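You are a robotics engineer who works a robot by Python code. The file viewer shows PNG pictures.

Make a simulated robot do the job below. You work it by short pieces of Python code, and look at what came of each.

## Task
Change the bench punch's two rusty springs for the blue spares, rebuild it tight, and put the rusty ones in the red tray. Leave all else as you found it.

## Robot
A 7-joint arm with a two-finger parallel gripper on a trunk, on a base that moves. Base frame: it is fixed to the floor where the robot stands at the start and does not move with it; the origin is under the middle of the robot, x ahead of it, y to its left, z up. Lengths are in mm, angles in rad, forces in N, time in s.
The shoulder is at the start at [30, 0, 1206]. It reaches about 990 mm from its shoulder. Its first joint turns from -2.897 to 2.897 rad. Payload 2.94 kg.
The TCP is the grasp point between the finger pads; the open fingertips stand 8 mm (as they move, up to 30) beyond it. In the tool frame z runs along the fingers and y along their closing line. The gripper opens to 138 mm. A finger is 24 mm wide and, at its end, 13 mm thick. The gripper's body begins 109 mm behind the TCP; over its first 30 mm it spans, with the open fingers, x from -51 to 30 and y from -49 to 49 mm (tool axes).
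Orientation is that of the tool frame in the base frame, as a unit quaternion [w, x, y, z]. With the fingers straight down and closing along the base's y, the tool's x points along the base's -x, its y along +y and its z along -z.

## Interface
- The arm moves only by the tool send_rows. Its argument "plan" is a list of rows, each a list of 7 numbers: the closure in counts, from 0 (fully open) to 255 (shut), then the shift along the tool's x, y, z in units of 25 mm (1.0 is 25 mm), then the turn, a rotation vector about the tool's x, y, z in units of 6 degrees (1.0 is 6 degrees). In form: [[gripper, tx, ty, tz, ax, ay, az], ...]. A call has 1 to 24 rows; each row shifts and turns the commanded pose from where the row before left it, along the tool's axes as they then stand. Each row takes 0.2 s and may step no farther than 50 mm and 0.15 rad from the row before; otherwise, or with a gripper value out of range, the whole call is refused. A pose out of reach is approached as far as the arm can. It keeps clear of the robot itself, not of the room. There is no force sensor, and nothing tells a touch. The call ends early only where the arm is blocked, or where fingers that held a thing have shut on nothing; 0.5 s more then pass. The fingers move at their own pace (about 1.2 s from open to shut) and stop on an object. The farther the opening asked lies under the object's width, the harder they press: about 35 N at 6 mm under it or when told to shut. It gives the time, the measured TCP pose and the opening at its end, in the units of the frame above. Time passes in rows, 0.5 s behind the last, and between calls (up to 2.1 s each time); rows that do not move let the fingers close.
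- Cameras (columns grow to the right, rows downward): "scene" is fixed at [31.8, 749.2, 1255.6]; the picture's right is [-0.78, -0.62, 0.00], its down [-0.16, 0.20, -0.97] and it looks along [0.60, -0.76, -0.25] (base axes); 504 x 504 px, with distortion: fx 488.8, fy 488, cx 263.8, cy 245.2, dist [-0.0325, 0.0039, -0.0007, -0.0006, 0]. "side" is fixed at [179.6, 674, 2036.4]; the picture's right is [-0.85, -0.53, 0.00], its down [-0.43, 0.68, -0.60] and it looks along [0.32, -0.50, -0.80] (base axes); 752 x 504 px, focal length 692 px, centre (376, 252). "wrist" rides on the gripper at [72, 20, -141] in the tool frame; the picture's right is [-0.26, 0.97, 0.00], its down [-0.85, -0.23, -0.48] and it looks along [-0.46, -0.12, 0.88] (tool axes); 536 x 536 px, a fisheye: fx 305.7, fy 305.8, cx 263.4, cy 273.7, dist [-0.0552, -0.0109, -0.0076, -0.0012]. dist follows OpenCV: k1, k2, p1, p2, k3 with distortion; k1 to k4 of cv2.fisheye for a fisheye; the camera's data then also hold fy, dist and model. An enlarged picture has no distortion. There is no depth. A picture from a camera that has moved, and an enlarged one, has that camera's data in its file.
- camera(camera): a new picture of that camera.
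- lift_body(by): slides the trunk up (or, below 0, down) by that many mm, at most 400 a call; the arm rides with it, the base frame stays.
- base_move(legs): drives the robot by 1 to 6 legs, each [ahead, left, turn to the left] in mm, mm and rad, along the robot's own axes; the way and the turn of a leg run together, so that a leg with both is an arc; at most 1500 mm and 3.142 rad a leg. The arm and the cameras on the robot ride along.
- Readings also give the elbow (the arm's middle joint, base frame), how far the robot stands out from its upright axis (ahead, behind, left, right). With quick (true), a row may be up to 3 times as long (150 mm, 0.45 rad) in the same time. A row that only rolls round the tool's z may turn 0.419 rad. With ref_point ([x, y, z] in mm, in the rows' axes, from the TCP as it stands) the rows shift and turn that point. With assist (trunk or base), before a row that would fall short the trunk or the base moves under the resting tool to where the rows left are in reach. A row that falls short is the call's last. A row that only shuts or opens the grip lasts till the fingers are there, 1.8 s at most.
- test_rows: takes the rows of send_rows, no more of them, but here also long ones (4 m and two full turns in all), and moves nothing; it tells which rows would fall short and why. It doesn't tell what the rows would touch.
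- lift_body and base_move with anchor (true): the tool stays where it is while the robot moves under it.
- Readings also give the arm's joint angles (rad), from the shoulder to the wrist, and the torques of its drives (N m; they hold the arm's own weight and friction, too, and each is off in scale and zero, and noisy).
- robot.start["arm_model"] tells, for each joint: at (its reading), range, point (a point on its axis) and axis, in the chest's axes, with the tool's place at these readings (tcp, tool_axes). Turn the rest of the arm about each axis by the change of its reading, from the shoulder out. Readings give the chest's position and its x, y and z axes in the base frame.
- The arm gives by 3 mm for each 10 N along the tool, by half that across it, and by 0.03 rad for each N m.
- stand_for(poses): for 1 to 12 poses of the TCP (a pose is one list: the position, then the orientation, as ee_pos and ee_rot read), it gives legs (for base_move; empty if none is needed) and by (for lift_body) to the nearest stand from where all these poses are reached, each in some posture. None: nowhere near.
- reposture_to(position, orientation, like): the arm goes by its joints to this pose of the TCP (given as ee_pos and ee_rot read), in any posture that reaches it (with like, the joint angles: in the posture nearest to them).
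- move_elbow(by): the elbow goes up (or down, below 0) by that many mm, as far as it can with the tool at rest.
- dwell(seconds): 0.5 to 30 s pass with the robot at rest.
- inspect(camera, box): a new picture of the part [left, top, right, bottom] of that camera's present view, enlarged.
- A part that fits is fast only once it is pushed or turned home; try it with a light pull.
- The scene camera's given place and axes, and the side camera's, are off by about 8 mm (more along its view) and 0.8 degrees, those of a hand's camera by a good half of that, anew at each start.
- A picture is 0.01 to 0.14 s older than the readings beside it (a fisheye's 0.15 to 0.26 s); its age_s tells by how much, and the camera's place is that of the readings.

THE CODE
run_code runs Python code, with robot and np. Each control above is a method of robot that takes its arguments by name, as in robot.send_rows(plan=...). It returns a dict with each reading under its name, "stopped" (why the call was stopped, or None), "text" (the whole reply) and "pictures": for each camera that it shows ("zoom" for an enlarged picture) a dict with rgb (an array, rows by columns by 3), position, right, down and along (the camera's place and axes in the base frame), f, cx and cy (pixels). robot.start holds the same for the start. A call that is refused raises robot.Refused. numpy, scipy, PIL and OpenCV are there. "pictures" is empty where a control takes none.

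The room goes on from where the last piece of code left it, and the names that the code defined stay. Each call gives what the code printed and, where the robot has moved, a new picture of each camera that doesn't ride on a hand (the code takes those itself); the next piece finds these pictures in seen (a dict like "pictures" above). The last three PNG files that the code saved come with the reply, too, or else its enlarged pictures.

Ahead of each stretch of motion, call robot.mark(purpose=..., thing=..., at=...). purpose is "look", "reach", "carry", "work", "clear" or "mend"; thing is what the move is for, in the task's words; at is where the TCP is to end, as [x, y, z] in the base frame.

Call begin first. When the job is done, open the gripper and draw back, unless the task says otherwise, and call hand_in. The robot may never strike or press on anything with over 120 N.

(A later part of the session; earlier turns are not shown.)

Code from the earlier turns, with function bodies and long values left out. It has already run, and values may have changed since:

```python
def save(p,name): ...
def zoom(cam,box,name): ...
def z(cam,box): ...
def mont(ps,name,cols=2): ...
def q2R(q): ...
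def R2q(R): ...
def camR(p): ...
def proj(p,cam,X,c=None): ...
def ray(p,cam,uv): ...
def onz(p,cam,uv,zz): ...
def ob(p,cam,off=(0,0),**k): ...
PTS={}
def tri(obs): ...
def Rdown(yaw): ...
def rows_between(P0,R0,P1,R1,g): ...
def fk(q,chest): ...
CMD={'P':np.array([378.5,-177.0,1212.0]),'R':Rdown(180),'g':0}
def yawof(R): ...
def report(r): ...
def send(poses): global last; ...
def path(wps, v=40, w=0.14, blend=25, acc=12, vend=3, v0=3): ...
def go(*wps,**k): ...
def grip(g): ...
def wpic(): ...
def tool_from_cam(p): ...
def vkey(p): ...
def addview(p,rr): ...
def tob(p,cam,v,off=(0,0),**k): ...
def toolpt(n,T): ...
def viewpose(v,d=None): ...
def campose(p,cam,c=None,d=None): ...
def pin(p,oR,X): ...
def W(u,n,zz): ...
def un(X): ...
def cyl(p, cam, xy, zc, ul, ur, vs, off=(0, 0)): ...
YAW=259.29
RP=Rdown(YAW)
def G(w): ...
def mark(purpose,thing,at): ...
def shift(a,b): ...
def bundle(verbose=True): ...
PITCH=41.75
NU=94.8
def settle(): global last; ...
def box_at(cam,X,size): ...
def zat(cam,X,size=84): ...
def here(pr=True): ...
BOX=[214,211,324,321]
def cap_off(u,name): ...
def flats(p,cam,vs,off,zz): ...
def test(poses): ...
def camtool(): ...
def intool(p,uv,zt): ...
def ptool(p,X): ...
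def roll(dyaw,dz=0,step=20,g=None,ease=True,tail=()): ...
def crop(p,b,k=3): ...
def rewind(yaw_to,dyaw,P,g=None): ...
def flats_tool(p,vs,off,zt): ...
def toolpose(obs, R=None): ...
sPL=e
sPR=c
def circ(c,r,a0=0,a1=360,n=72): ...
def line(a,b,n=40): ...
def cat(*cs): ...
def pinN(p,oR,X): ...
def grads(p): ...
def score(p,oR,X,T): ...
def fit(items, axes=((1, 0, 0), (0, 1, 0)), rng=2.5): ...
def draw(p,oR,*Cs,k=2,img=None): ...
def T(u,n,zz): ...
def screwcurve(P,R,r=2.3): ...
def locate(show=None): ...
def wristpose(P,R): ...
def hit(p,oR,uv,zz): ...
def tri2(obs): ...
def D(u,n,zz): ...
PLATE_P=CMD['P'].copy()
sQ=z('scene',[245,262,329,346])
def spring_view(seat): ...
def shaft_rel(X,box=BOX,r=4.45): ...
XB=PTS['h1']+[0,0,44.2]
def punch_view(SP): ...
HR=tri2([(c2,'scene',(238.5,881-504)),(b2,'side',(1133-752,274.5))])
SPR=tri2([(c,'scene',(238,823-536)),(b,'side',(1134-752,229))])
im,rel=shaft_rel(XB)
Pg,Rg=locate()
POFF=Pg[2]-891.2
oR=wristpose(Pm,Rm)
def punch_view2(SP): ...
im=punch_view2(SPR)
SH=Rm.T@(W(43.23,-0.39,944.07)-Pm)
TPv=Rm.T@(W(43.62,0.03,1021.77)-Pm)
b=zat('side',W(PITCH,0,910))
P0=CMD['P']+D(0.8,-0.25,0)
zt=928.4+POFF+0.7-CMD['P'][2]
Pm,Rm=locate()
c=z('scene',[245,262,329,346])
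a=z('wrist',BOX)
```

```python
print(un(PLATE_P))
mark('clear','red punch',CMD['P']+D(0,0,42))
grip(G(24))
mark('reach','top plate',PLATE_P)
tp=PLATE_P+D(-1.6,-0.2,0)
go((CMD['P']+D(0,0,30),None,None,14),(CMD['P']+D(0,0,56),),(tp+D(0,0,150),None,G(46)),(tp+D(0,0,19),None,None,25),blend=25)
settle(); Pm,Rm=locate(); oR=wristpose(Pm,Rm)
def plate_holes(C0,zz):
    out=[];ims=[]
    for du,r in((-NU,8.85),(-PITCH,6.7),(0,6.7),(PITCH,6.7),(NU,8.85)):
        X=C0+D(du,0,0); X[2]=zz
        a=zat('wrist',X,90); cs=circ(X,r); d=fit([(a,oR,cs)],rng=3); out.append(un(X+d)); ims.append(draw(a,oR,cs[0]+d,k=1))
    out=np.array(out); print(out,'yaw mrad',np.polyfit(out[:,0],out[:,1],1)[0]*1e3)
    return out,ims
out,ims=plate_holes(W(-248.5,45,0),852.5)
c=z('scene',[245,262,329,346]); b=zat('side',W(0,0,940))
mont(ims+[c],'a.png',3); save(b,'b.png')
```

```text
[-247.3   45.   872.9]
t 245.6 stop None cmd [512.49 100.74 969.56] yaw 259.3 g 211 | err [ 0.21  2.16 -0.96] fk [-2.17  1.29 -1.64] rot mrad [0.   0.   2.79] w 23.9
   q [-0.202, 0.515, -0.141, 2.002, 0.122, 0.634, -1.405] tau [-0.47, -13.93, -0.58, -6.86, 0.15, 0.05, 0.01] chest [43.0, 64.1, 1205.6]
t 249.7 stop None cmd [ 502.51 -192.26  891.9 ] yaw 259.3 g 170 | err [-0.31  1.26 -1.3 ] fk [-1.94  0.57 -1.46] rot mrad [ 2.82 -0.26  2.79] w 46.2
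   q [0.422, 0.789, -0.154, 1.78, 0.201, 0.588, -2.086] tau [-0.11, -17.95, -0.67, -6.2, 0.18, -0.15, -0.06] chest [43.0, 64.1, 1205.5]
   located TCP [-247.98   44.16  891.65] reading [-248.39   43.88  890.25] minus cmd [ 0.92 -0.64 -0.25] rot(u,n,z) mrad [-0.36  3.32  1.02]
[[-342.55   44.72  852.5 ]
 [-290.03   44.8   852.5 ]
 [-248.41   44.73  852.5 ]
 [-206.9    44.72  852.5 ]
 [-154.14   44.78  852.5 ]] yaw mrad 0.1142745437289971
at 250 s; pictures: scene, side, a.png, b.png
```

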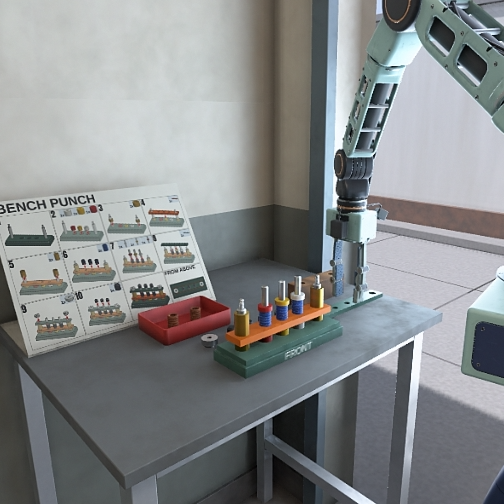

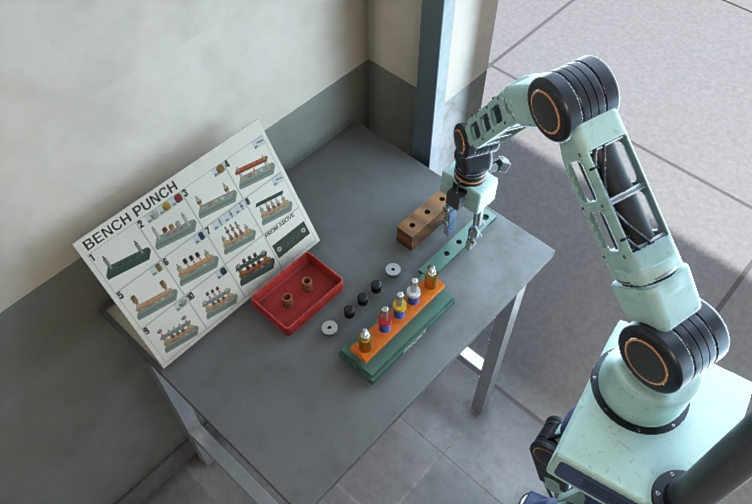

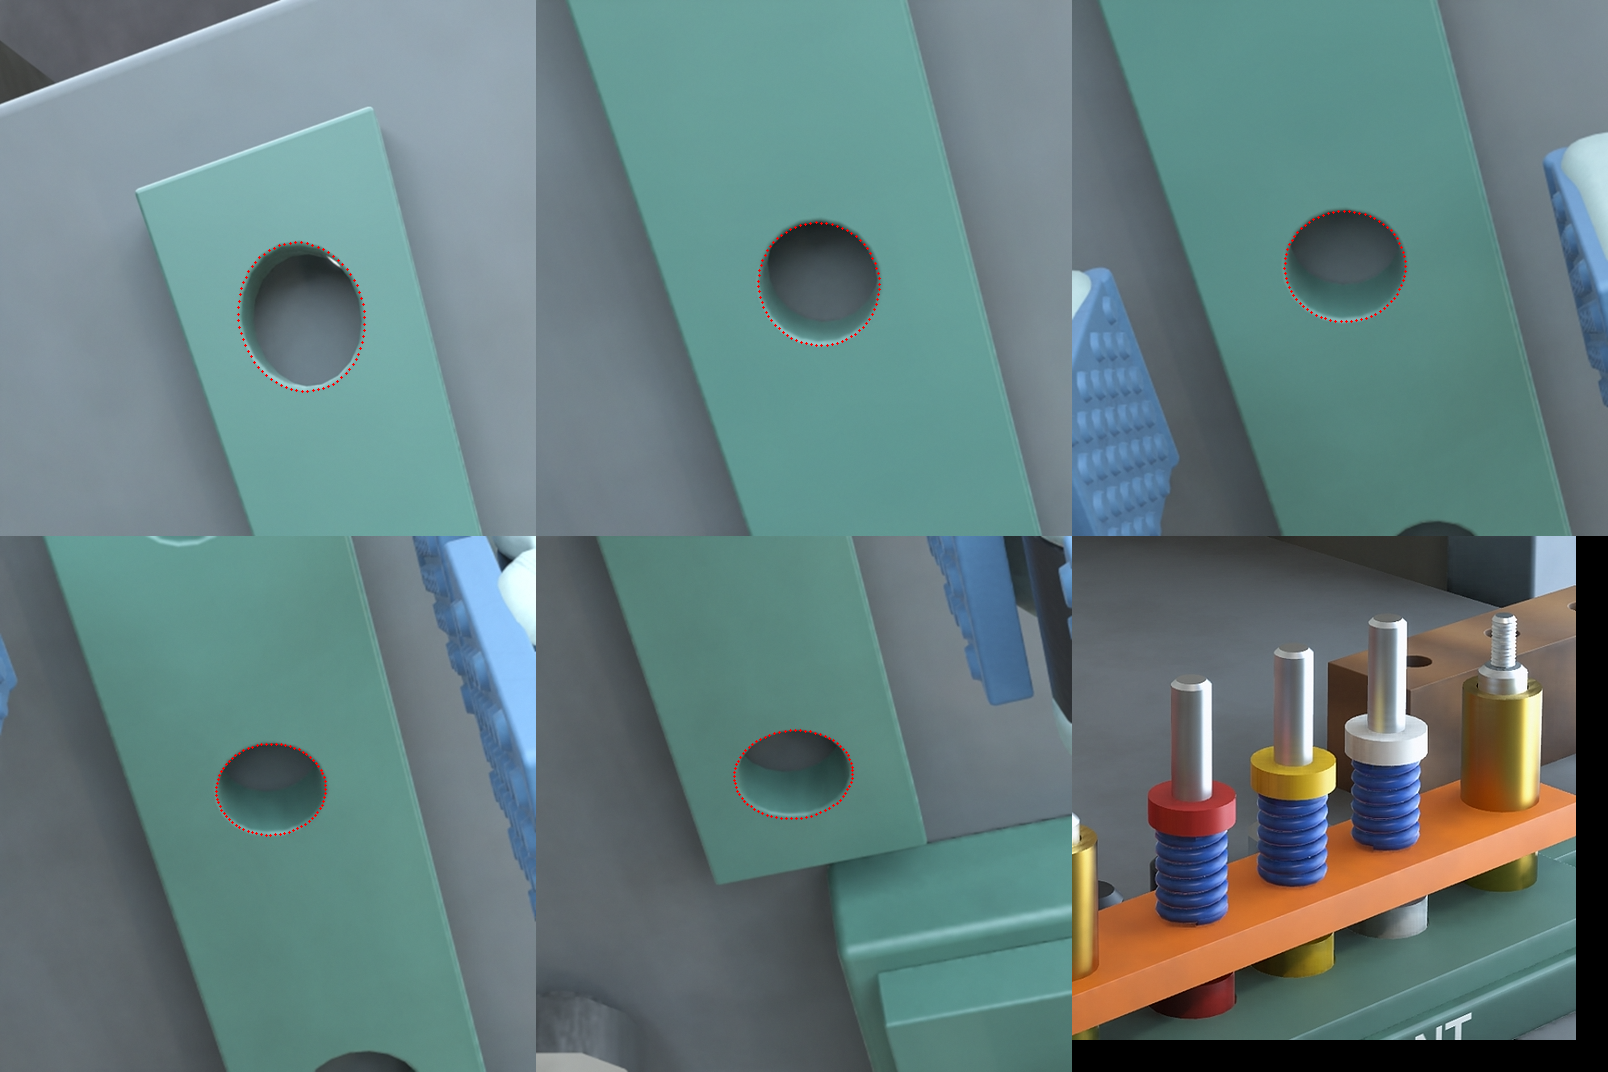

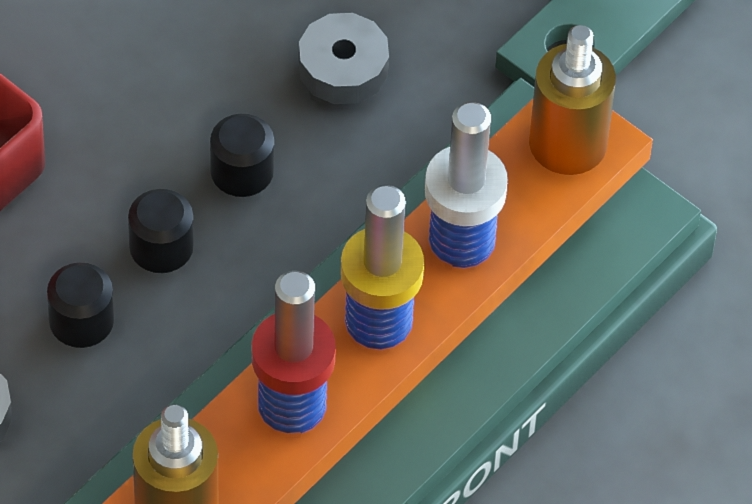

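```python
TOPS=[tri2([(c,'scene',s_),(b,'side',d_)]) for s_,d_ in(((1387.5-1072,618-536),(471.5,115.5)),((1294-1072,648.5-536),(386,200)),((1191.5-1072,679-536),(295,285)))]
print([un(t) for t in TOPS])
P0=CMD['P']+D(-0.4,0.4,-18.6)
go((P0,None,None,7),vend=2)
settle(); Pm,Rm=locate(); oR=wristpose(Pm,Rm)
X=W(-248.4,44.75,852.5); a=z('wrist',BOX); cs=circ(X,6.7); d=fit([(a,oR,cs)]); rel=un(X+d)-un(Pm); print(rel,d)
assert np.linalg.norm(d)<1.3 and abs(rel[1])<2
mark('carry','top plate',W(0,0,967.3))
grip(G(22)); assert 32<last['gripper_width']<35
settle(); Pg,Rg=locate(); LOFF=Pg[2]-842.4
go((P0+D(0,0,10),None,None,8),(P0+D(0,0,165),),(W(-0.9,-0.1,1036),),(W(-0.9,-0.1,972.5+LOFF+6),None,None,12),blend=28)
settle(); Pm,Rm=locate(); oR=wristpose(Pm,Rm)
out,ims=plate_holes(Pm+D(rel[0],0,0),Pm[2]-LOFF+9.9)
c=z('scene',[245,245,329,329]); c3=z('scene',[205,235,355,385])
mont(ims+[c],'a.png',3); save(c3,'b.png')
```

```text
[array([-41.2 ,   0.54, 972.56]), array([  0.15,  -0.48, 972.31]), array([ 41.81,  -0.53, 972.48])]
t 251.3 stop None cmd [ 502.83 -192.73  873.3 ] yaw 259.3 g 170 | err [ 0.07  2.63 -2.1 ] fk [-0.72  2.37 -1.07] rot mrad [ 2.55 -3.08  2.79] w 46.2
   q [0.429, 0.829, -0.141, 1.77, 0.204, 0.557, -2.086] tau [-0.55, -18.03, -0.96, -5.78, 0.19, -0.07, -0.02] chest [43.0, 64.1, 1205.5]
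   located TCP [-247.24   45.18  873.39] reading [-248.39   44.99  872.74] minus cmd [ 2.06 -0.02  0.09] rot(u,n,z) mrad [-0.8   1.77  1.39]
[ -1.36  -0.36 -20.89] [ 0.04 -0.21  0.  ]
t 252.6 stop None cmd [ 502.83 -192.73  873.3 ] yaw 259.3 g 215 | err [ 0.07  2.63 -2.1 ] fk [-0.72  2.37 -1.07] rot mrad [ 2.55 -3.08  2.79] w 33.9
   q [0.429, 0.829, -0.141, 1.77, 0.204, 0.557, -2.084] tau [-0.77, -17.49, -1.11, -6.23, 0.19, 0.01, 0.0] chest [43.0, 64.1, 1205.5]
   located TCP [-247.44   45.24  873.28] reading [-248.41   44.97  872.73] minus cmd [ 1.86  0.04 -0.02] rot(u,n,z) mrad [-0.57  1.69  1.32]
t 256.8 stop None cmd [ 504.49   59.76 1009.38] yaw 259.3 g 215 | err [ 1.01  2.34 -2.58] fk [-0.44  0.84 -2.8 ] rot mrad [ 2.55 -3.08  2.79] w 33.9
   q [-0.115, 0.417, -0.147, 2.018, 0.094, 0.71, -1.477] tau [-0.03, -13.75, -0.32, -6.93, 0.15, -0.1, -0.05] chest [43.2, 64.1, 1205.7]
   located TCP [  -0.18    0.77 1006.71] reading [  -0.09    1.01 1006.31] minus cmd [ 0.72  0.87 -2.68] rot(u,n,z) mrad [-1.48  1.07  0.54]
[[-95.91   0.84 985.72]
 [-43.1    0.64 985.72]
 [ -1.9    0.49 985.72]
 [ 40.08   0.59 985.72]
 [ 92.35   0.8  985.72]] yaw mrad -0.2792641514533903
at 257 s; pictures: scene, side, a.png, b.png
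```

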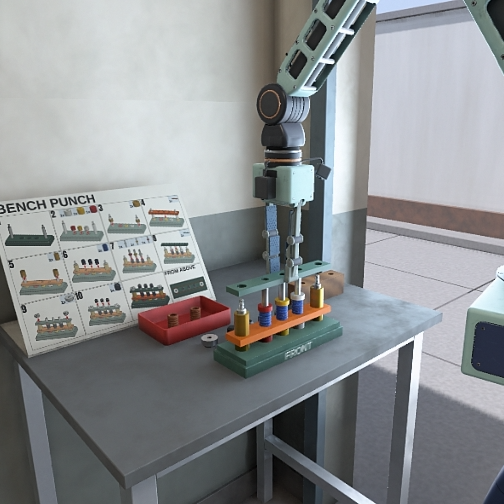

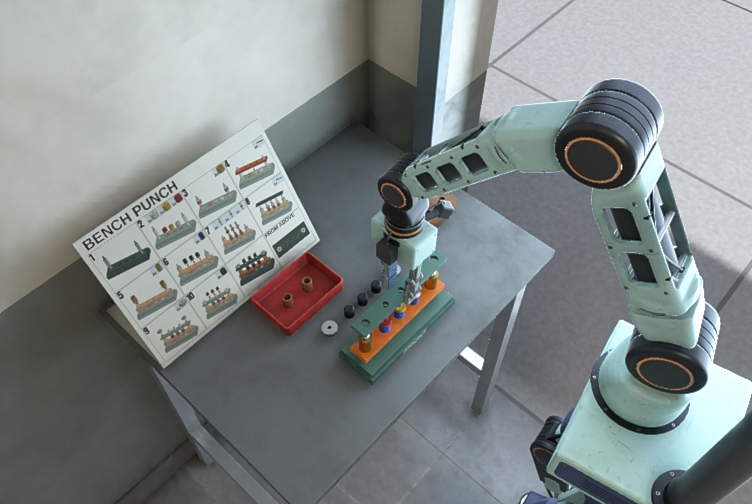

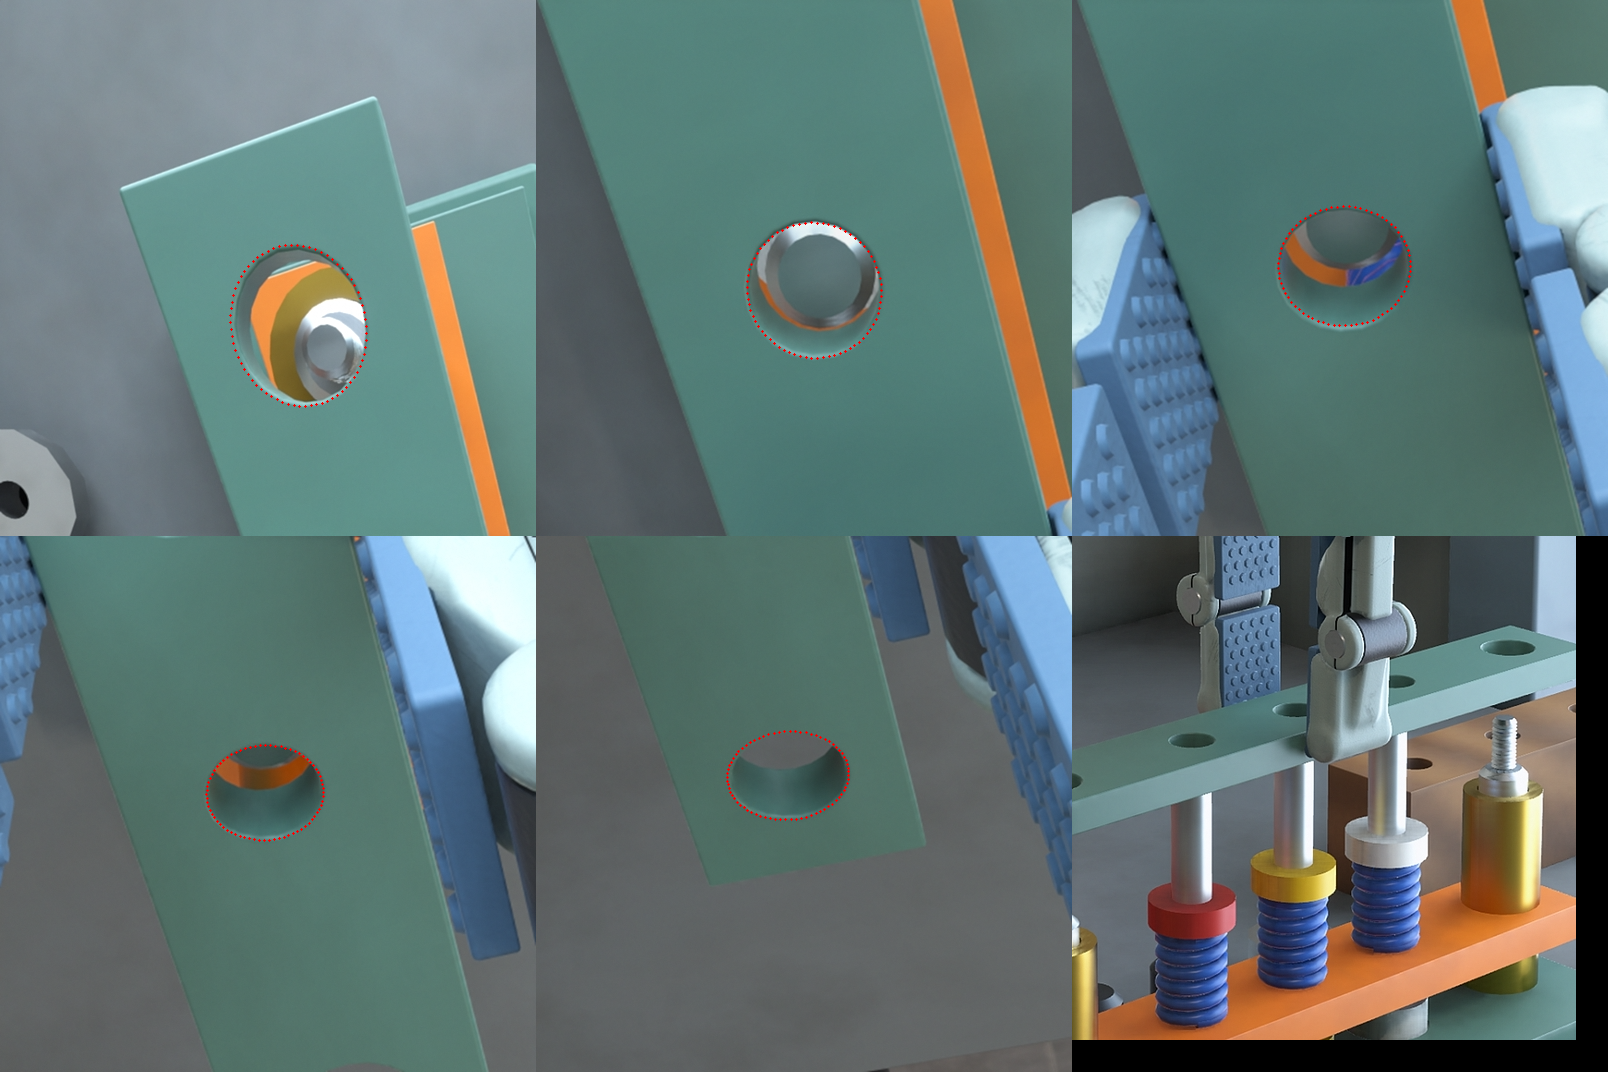

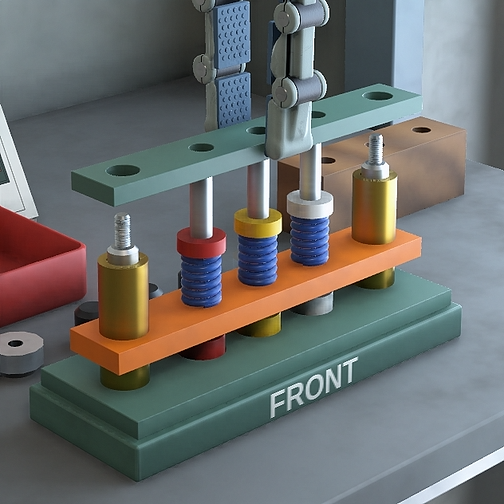

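```python
def plate_rel():
    res=[];ims=[]
    for X,r in((W(-41.2,0.54,972.5),4.45),(W(-94.77,0,961.4),2.85),(W(0.15,-0.48,972.3),4.45)):
        a=zat('wrist',X,90); cs=circ(X,r); d=fit([(a,oR,cs)],rng=1.5); res.append(un(X+d)-un(X)); ims.append(draw(a,oR,cs[0]+d,k=2)[268:804,268:804])
    print('frame shift seen by wrist',res)
    return ims
ims=plate_rel(); mont(ims,'a.png',3)
b=zat('side',W(0,0,985),110); save(b,'b.png')
```

```text
frame shift seen by wrist [array([-0.44,  0.74,  0.  ]), array([-0.41,  0.69,  0.  ]), array([0.37, 1.26, 0.  ])]
at 257 s; pictures: a.png, b.png
```

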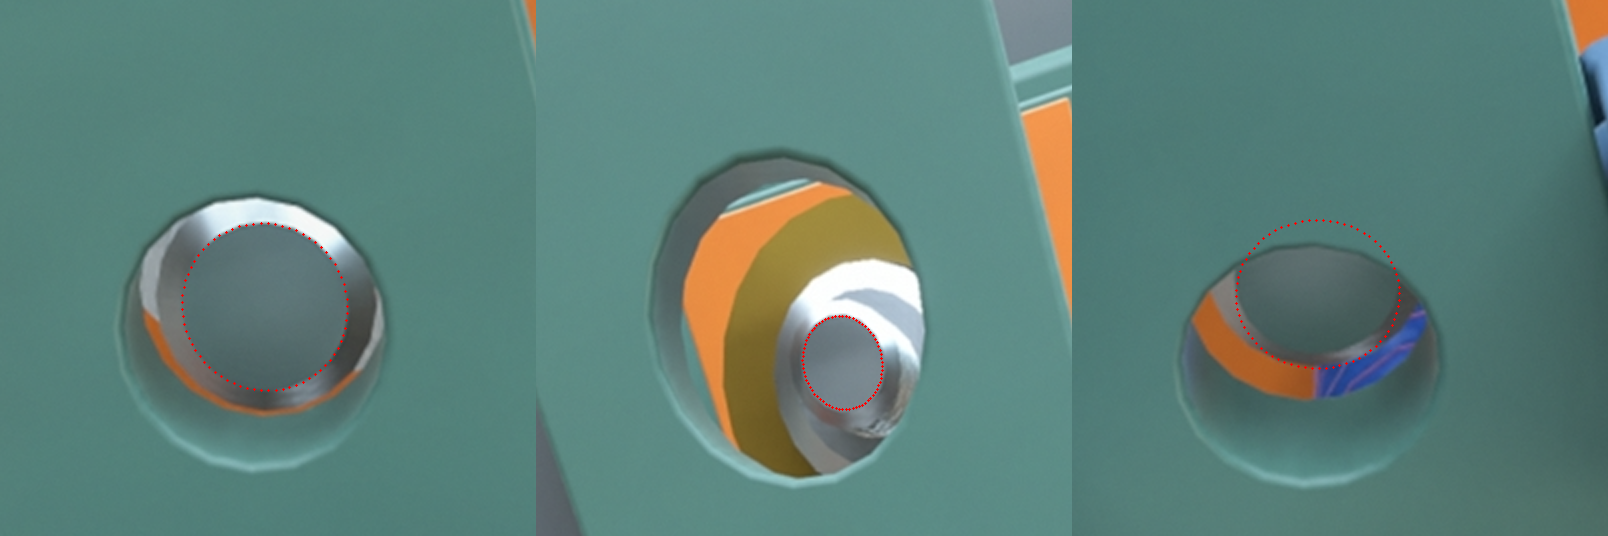

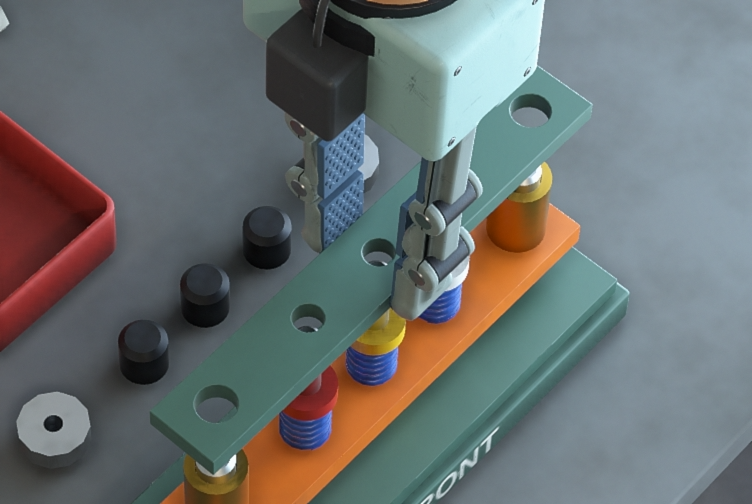

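```python
HT=[Rm.T@(W(*o)-Pm) for o in out]
go((CMD['P']+D(0.9,0.35,-3.2),None,None,2.5),vend=2,v0=2)
settle(); report(last); Pm,Rm=locate(); oR=wristpose(Pm,Rm)
print('holes',[un(Pm+Rm@h) for h in HT])
ims=plate_rel(); mont(ims,'a.png',3)
```

```text
t 257.9 stop None cmd [ 505.     60.58 1006.18] yaw 259.3 g 215 | err [-0.1   1.62 -1.08] fk [-1.01  2.09 -1.78] rot mrad [ 2.82 -0.26  2.79] w 33.9
   q [-0.117, 0.422, -0.145, 2.018, 0.096, 0.707, -1.473] tau [-0.47, -14.47, -0.76, -7.13, 0.13, -0.01, -0.02] chest [43.3, 64.2, 1205.7]
t 258.4 stop None cmd [ 505.     60.58 1006.18] yaw 259.3 g 215 | err [-0.2   1.52 -0.98] fk [-1.11  1.99 -1.78] rot mrad [ 2.55 -3.08  2.79] w 33.9
   q [-0.117, 0.422, -0.145, 2.018, 0.096, 0.707, -1.473] tau [-0.22, -14.25, -0.66, -7.57, 0.18, -0.03, -0.02] chest [43.2, 64.1, 1205.7]
   located TCP [   1.2     0.5  1004.67] reading [   2.14    0.12 1005.27] minus cmd [ 1.2   0.25 -1.51] rot(u,n,z) mrad [0.5  1.14 0.35]
holes [array([-94.53,   0.51, 983.68]), array([-41.72,   0.32, 983.69]), array([ -0.52,   0.17, 983.69]), array([ 41.46,   0.28, 983.69]), array([ 93.73,   0.5 , 983.7 ])]
frame shift seen by wrist [array([-0.49,  0.37,  0.  ]), array([-0.43,  0.28,  0.  ]), array([0.45, 0.9 , 0.  ])]
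at 258 s; pictures: scene, side, a.png
```

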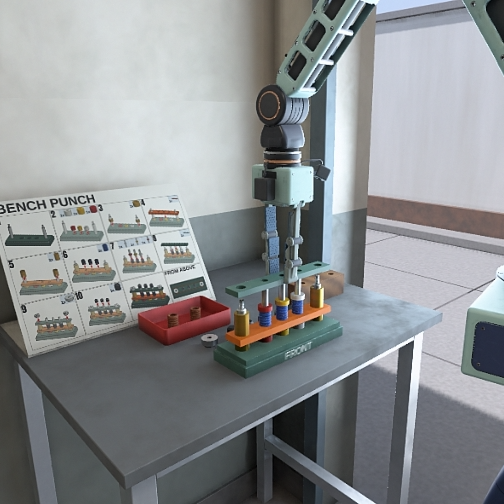

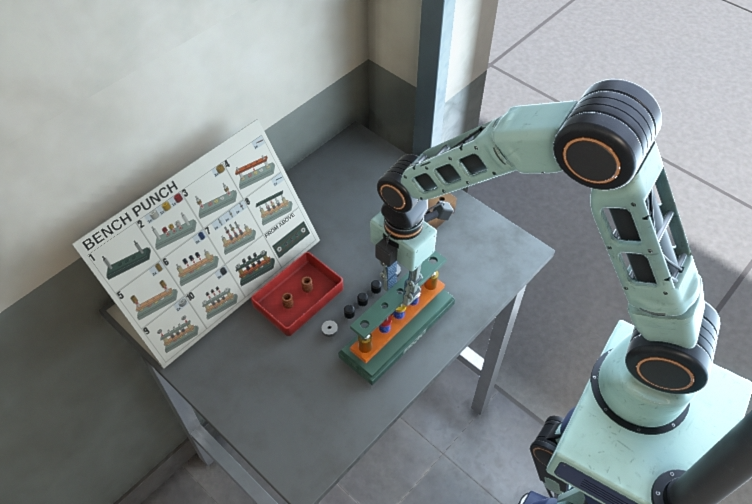

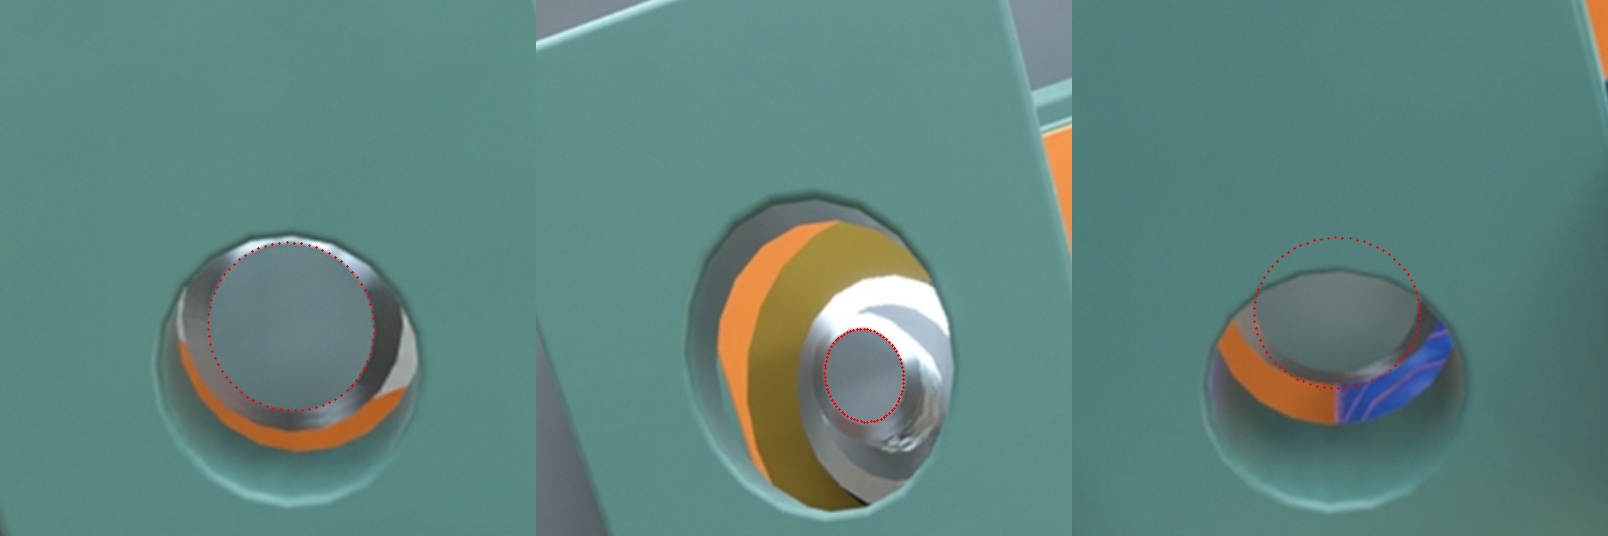

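```python
P0=CMD['P']+D(-0.1,0,0)
go((P0+D(0,0,-8),None,None,2.5),vend=2,v0=2)
Pm,Rm=locate(); assert Pm[2]-CMD['P'][2]<0.5
go((P0+D(0,0,-33),None,None,4),vend=2,v0=2)
Pm,Rm=locate(); 
c=z('scene',[205,245,355,395]); a=z('wrist',BOX); mont([a,c],'a.png')
```

```text
t 259.4 stop None cmd [504.98  60.48 998.18] yaw 259.3 g 215 | err [ 0.22  3.02 -2.98] fk [ 0.01  1.79 -2.31] rot mrad [ 2.82 -0.26  2.79] w 33.9
   q [-0.113, 0.44, -0.141, 2.021, 0.099, 0.684, -1.477] tau [-0.06, -14.43, -0.52, -7.34, 0.11, -0.05, 0.0] chest [43.3, 64.1, 1205.7]
   located TCP [  1.49   0.87 995.78] reading [  1.07   0.84 996.03] minus cmd [ 1.59  0.62 -2.41] rot(u,n,z) mrad [-0.16  3.08  2.29]
t 261.1 stop None cmd [504.98  60.48 973.18] yaw 259.3 g 215 | err [ 0.12  2.32 -1.48] fk [-0.4   1.92 -1.62] rot mrad [ 2.55 -3.08  2.79] w 33.9
   q [-0.103, 0.49, -0.129, 2.032, 0.108, 0.623, -1.485] tau [-0.1, -14.91, -0.38, -6.9, 0.26, -0.05, 0.0] chest [43.2, 64.1, 1205.7]
   located TCP [  1.21   0.61 971.34] reading [  1.5   -0.26 971.44] minus cmd [ 1.31  0.36 -1.84] rot(u,n,z) mrad [0.5  2.09 0.6 ]
at 261 s; pictures: scene, side, a.png
```

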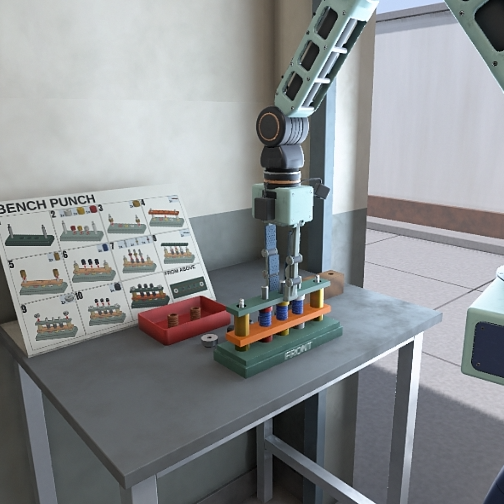

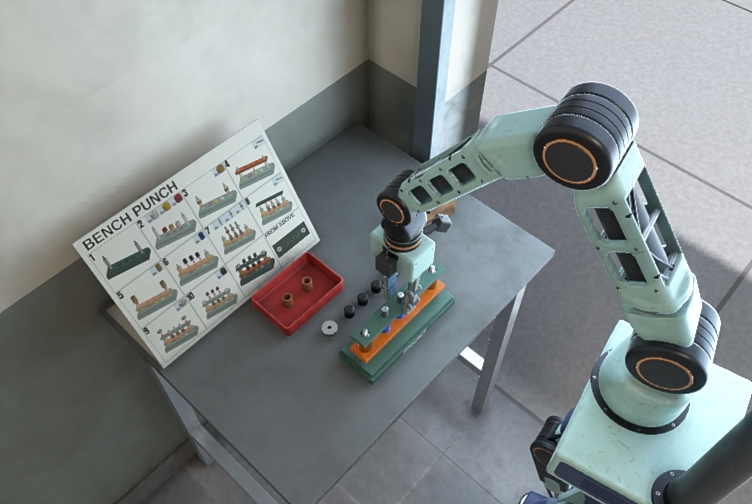

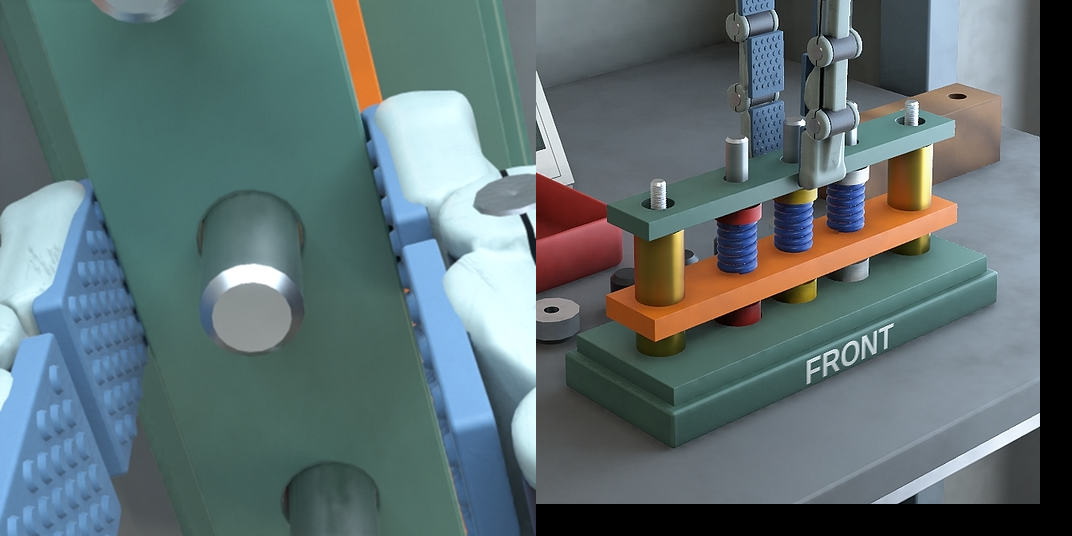

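```python
go((CMD['P']+D(0,-0.1,-4.6),None,None,2.5),vend=2,v0=2)
Pm,Rm=locate(); assert Pm[2]<969
mark('clear','top plate',CMD['P']+D(0,0,45))
grip(G(44))
NR=W(-95.5,98.5,858.7); YR=268.8
mark('reach','right thumb nut',W(-95.5,98.5,875.3))
go((CMD['P']+D(0,0,20),None,None,14),(CMD['P']+D(0,0,52),),(W(-96.7,98.3,1015),Rdown(YR)),(W(-96.7,98.3,897),None,None,30),blend=22)
settle(); Pm,Rm=locate(); oR=wristpose(Pm,Rm)
a=z('wrist',BOX); cs=circ(NR,4.35); d=fit([(a,oR,cs)],rng=3); rel=un(NR+d)-un(Pm); print(un(NR+d),rel)
c=z('scene',[265,255,349,339]); e=z('scene',[205,265,289,349])
mont([draw(a,oR,cs[0]+d,k=1),e,c,a,sPL,sPR],'a.png',3)
```

```text
t 261.9 stop None cmd [504.88  60.5  968.58] yaw 259.3 g 215 | err [-0.08  2.4   0.12] fk [-0.89  2.03  0.04] rot mrad [ 2.55 -3.08  2.79] w 33.9
   q [-0.101, 0.497, -0.127, 2.032, 0.11, 0.618, -1.485] tau [-0.17, -12.56, -0.26, -6.3, 0.26, -0.17, -0.1] chest [42.9, 64.1, 1205.8]
   located TCP [  0.96   0.76 968.96] reading [  0.21   1.11 969.21] minus cmd [1.06 0.61 0.37] rot(u,n,z) mrad [-1.67  0.99  0.16]
t 262.5 stop None cmd [504.88  60.5  968.58] yaw 259.3 g 174 | err [ 0.22  2.7  -1.18] fk [-0.73  1.49 -1.17] rot mrad [ 2.82 -0.26  2.79] w 43.8
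   q [-0.099, 0.499, -0.126, 2.033, 0.11, 0.614, -1.485] tau [-0.67, -14.49, -0.65, -6.35, 0.1, -0.08, -0.03] chest [43.0, 64.1, 1205.7]
t 265.3 stop None cmd [583.37 -52.66 897.  ] yaw 268.8 g 174 | err [-2.07  3.16 -0.8 ] fk [-1.58  1.2  -1.49] rot mrad [1.43 1.4  1.14] w 43.8
   q [0.159, 0.817, -0.089, 1.689, 0.113, 0.639, -1.862] tau [0.04, -17.97, -0.35, -6.28, 0.16, -0.05, -0.05] chest [43.0, 64.1, 1206.3]
   located TCP [-95.91  97.12 896.45] reading [-96.51  97.19 896.05] minus cmd [ 0.79 -1.18 -0.55] rot(u,n,z) mrad [ -1.73   1.76 168.25]
[-95.48  98.9  858.7 ] [  0.44   1.77 -37.75]
at 266 s; pictures: scene, side, a.png
```

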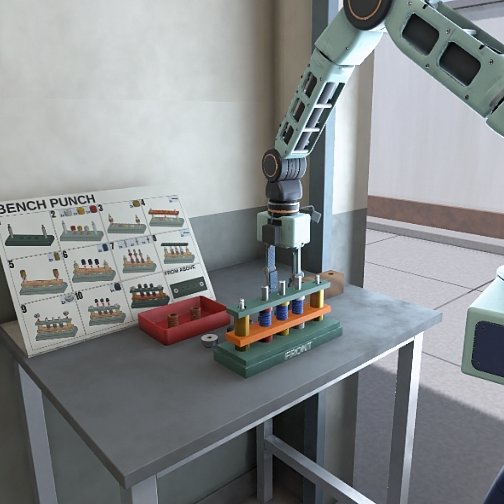

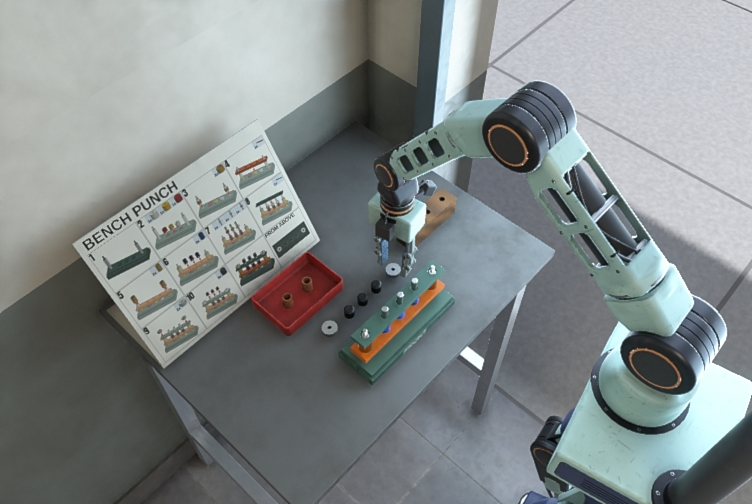

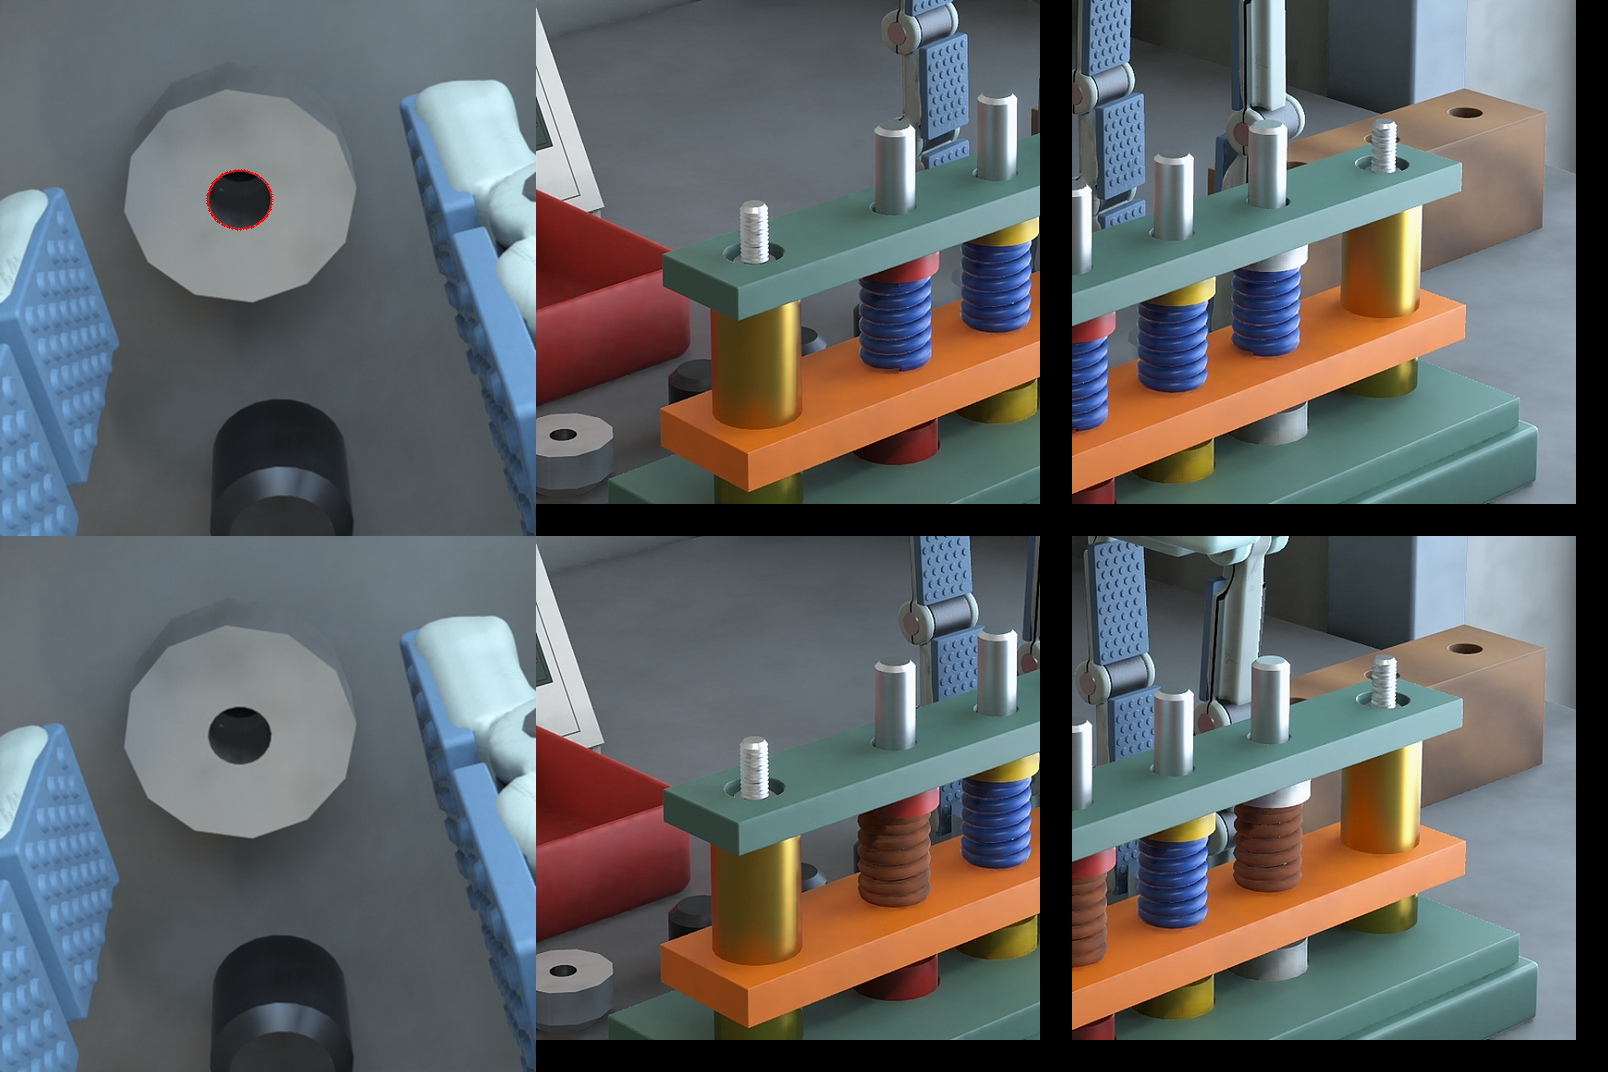

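```python
sPL2=e; sPR2=c
P0=CMD['P']+D(0.25,1.35,-20.8)
go((P0,None,None,8),vend=2)
settle(); Pm,Rm=locate(); oR=wristpose(Pm,Rm)
a=z('wrist',BOX); d=fit([(a,oR,cs)],rng=3); rel=un(NR+d)-un(Pm); print(un(NR+d),rel)
assert np.linalg.norm(d)<1.3 and np.hypot(rel[0],rel[1])<2
mark('carry','right thumb nut',W(-NU,0,984))
P0=CMD['P']+D(rel[0]*0.7,rel[1]*0.7,0)
send([(P0,CMD['R'],G(38)),(P0,CMD['R'],G(20))]); assert 28<last['gripper_width']<33
settle(); Pg,Rg=locate(); NOFF=Pg[2]-842.5
go((P0+D(0,0,12),None,None,10),(P0+D(0,0,145),Rdown(305)),(W(-NU-1.0,-0.2,1022),Rdown(335)),(W(-NU-1.0,-0.2,961.4+NOFF+6),None,None,8),blend=25)
settle(); Pm,Rm=here()
a=z('wrist',BOX); c=z('scene',[275,240,359,324]); b=zat('side',W(-NU,0,970))
mont([a,b,c],'a.png')
```

```text
t 266.8 stop None cmd [584.74 -52.66 876.2 ] yaw 268.8 g 174 | err [ 0.66  1.76 -1.7 ] fk [-1.24  2.06 -1.82] rot mrad [ 1.4  -1.43  1.14] w 43.8
   q [0.145, 0.864, -0.106, 1.674, 0.147, 0.611, -1.887] tau [-0.3, -18.82, -1.01, -6.06, 0.14, -0.08, 0.0] chest [43.1, 64.1, 1205.7]
   located TCP [-95.47  98.92 875.24] reading [-95.66  98.5  874.64] minus cmd [ 0.98 -0.73 -0.96] rot(u,n,z) mrad [ -1.31   1.71 168.12]
[-95.76  98.76 858.7 ] [ -0.28  -0.17 -16.54]
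t 268.2 stop None cmd [584.59 -52.83 876.2 ] yaw 268.8 g 218 | err [ 0.31  2.13 -1.7 ] fk [-1.74  2.25 -2.28] rot mrad [ 1.4  -1.43  1.14] w 29.5
   q [0.145, 0.864, -0.106, 1.676, 0.147, 0.609, -1.887] tau [-0.12, -18.17, -0.51, -6.69, 0.18, 0.0, -0.03] chest [43.0, 64.1, 1205.7]
   located TCP [-95.37  98.96 875.34] reading [-95.56  98.48 874.64] minus cmd [ 1.28 -0.58 -0.86] rot(u,n,z) mrad [ -1.31   1.71 168.12]
t 271.8 stop None cmd [ 486.75  -33.47 1000.24] yaw 335.0 g 218 | err [ 1.05  2.57 -2.24] fk [-0.47  2.13 -1.93] rot mrad [ 1.52 -2.39  5.07] w 29.5
   q [0.382, 0.422, 0.182, 2.046, -0.119, 0.681, -2.833] tau [-0.67, -14.23, 0.49, -6.44, 0.12, -0.09, 0.09] chest [43.2, 64.1, 1205.7]
   cam-derived TCP (u,n,z) [-93.67   0.29 998.98] minus cmd [ 2.13  0.49 -1.27] rot mrad [-2.84 -1.53  3.9 ]
at 272 s; pictures: scene, side, a.png
```

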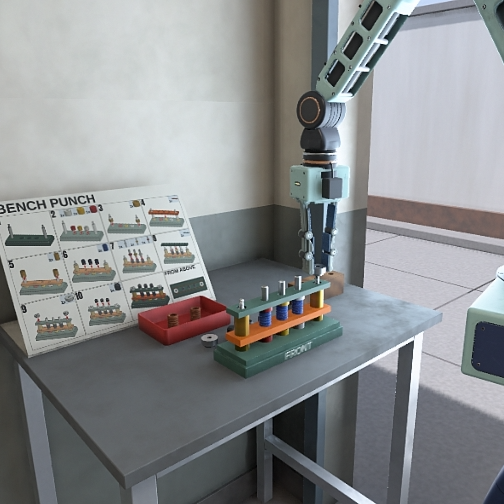

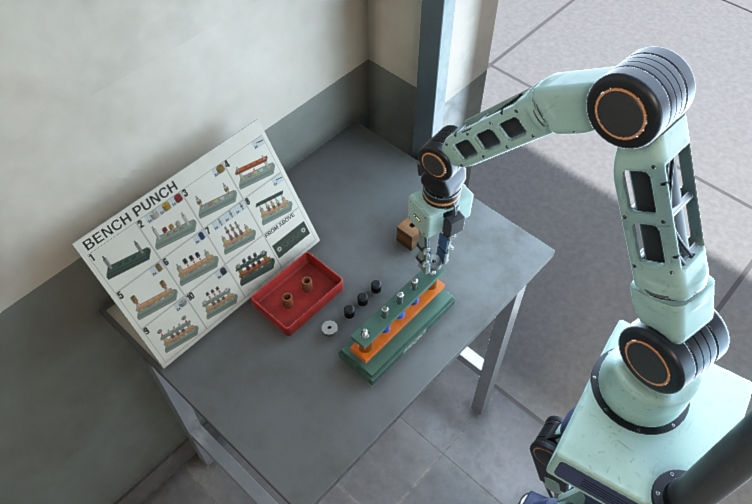

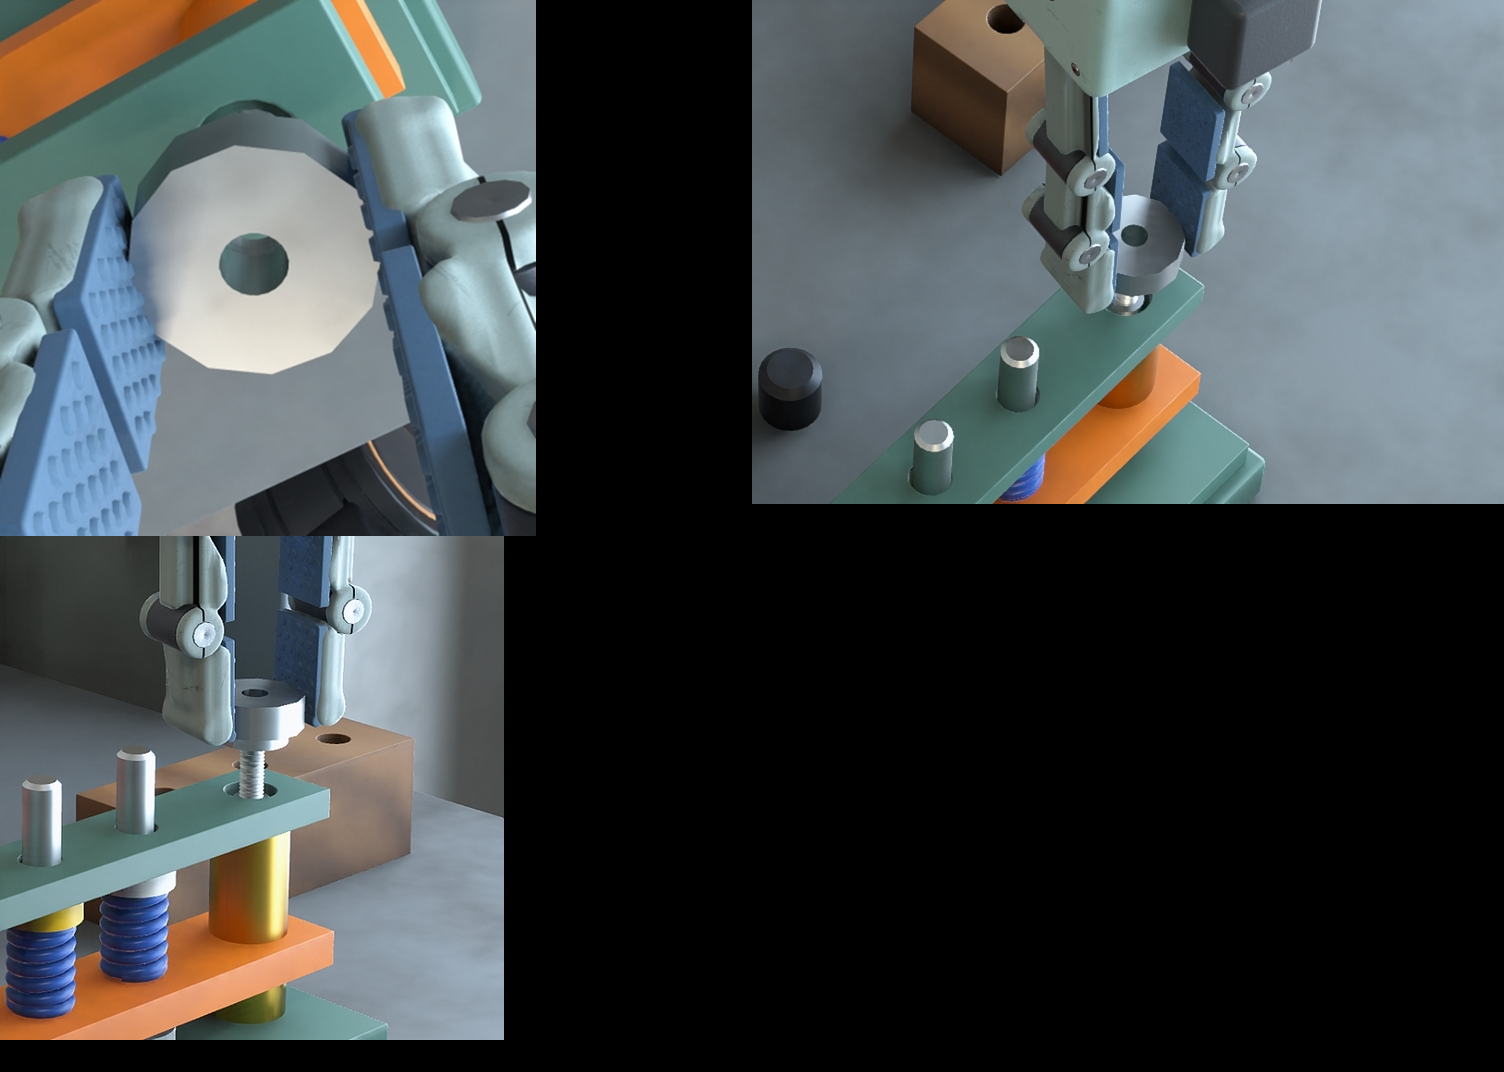

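```python
def nut_fix(X0,show=True):
    c=zat('scene',X0); b=zat('side',X0); cs=circ(X0,4.35)
    items=[(c,campose(c,'scene'),cs),(b,campose(b,'side'),cs)]
    d=fit(items,axes=np.eye(3),rng=2.5); print('nut top centre',un(X0+d))
    if show: mont([draw(p,o,cs[0]+d,k=4)[708:1308,2*p['rgb'].shape[1]-300:2*p['rgb'].shape[1]+300] for p,o,_ in items],'a.png')
    return X0+d
print(un(tri2([(c,'scene',(255,693-536)),(b,'side',(1134.5-752,235.5))])))
Xn=nut_fix(Pm-[0,0,NOFF-16.2]); print('target',un(PTS['nutR']))
```

```text
[-94.35  -1.01 980.4 ]
nut top centre [-94.31  -1.03 980.37]
target [-94.82  -0.06 963.26]
at 272 s; pictures: a.png
```

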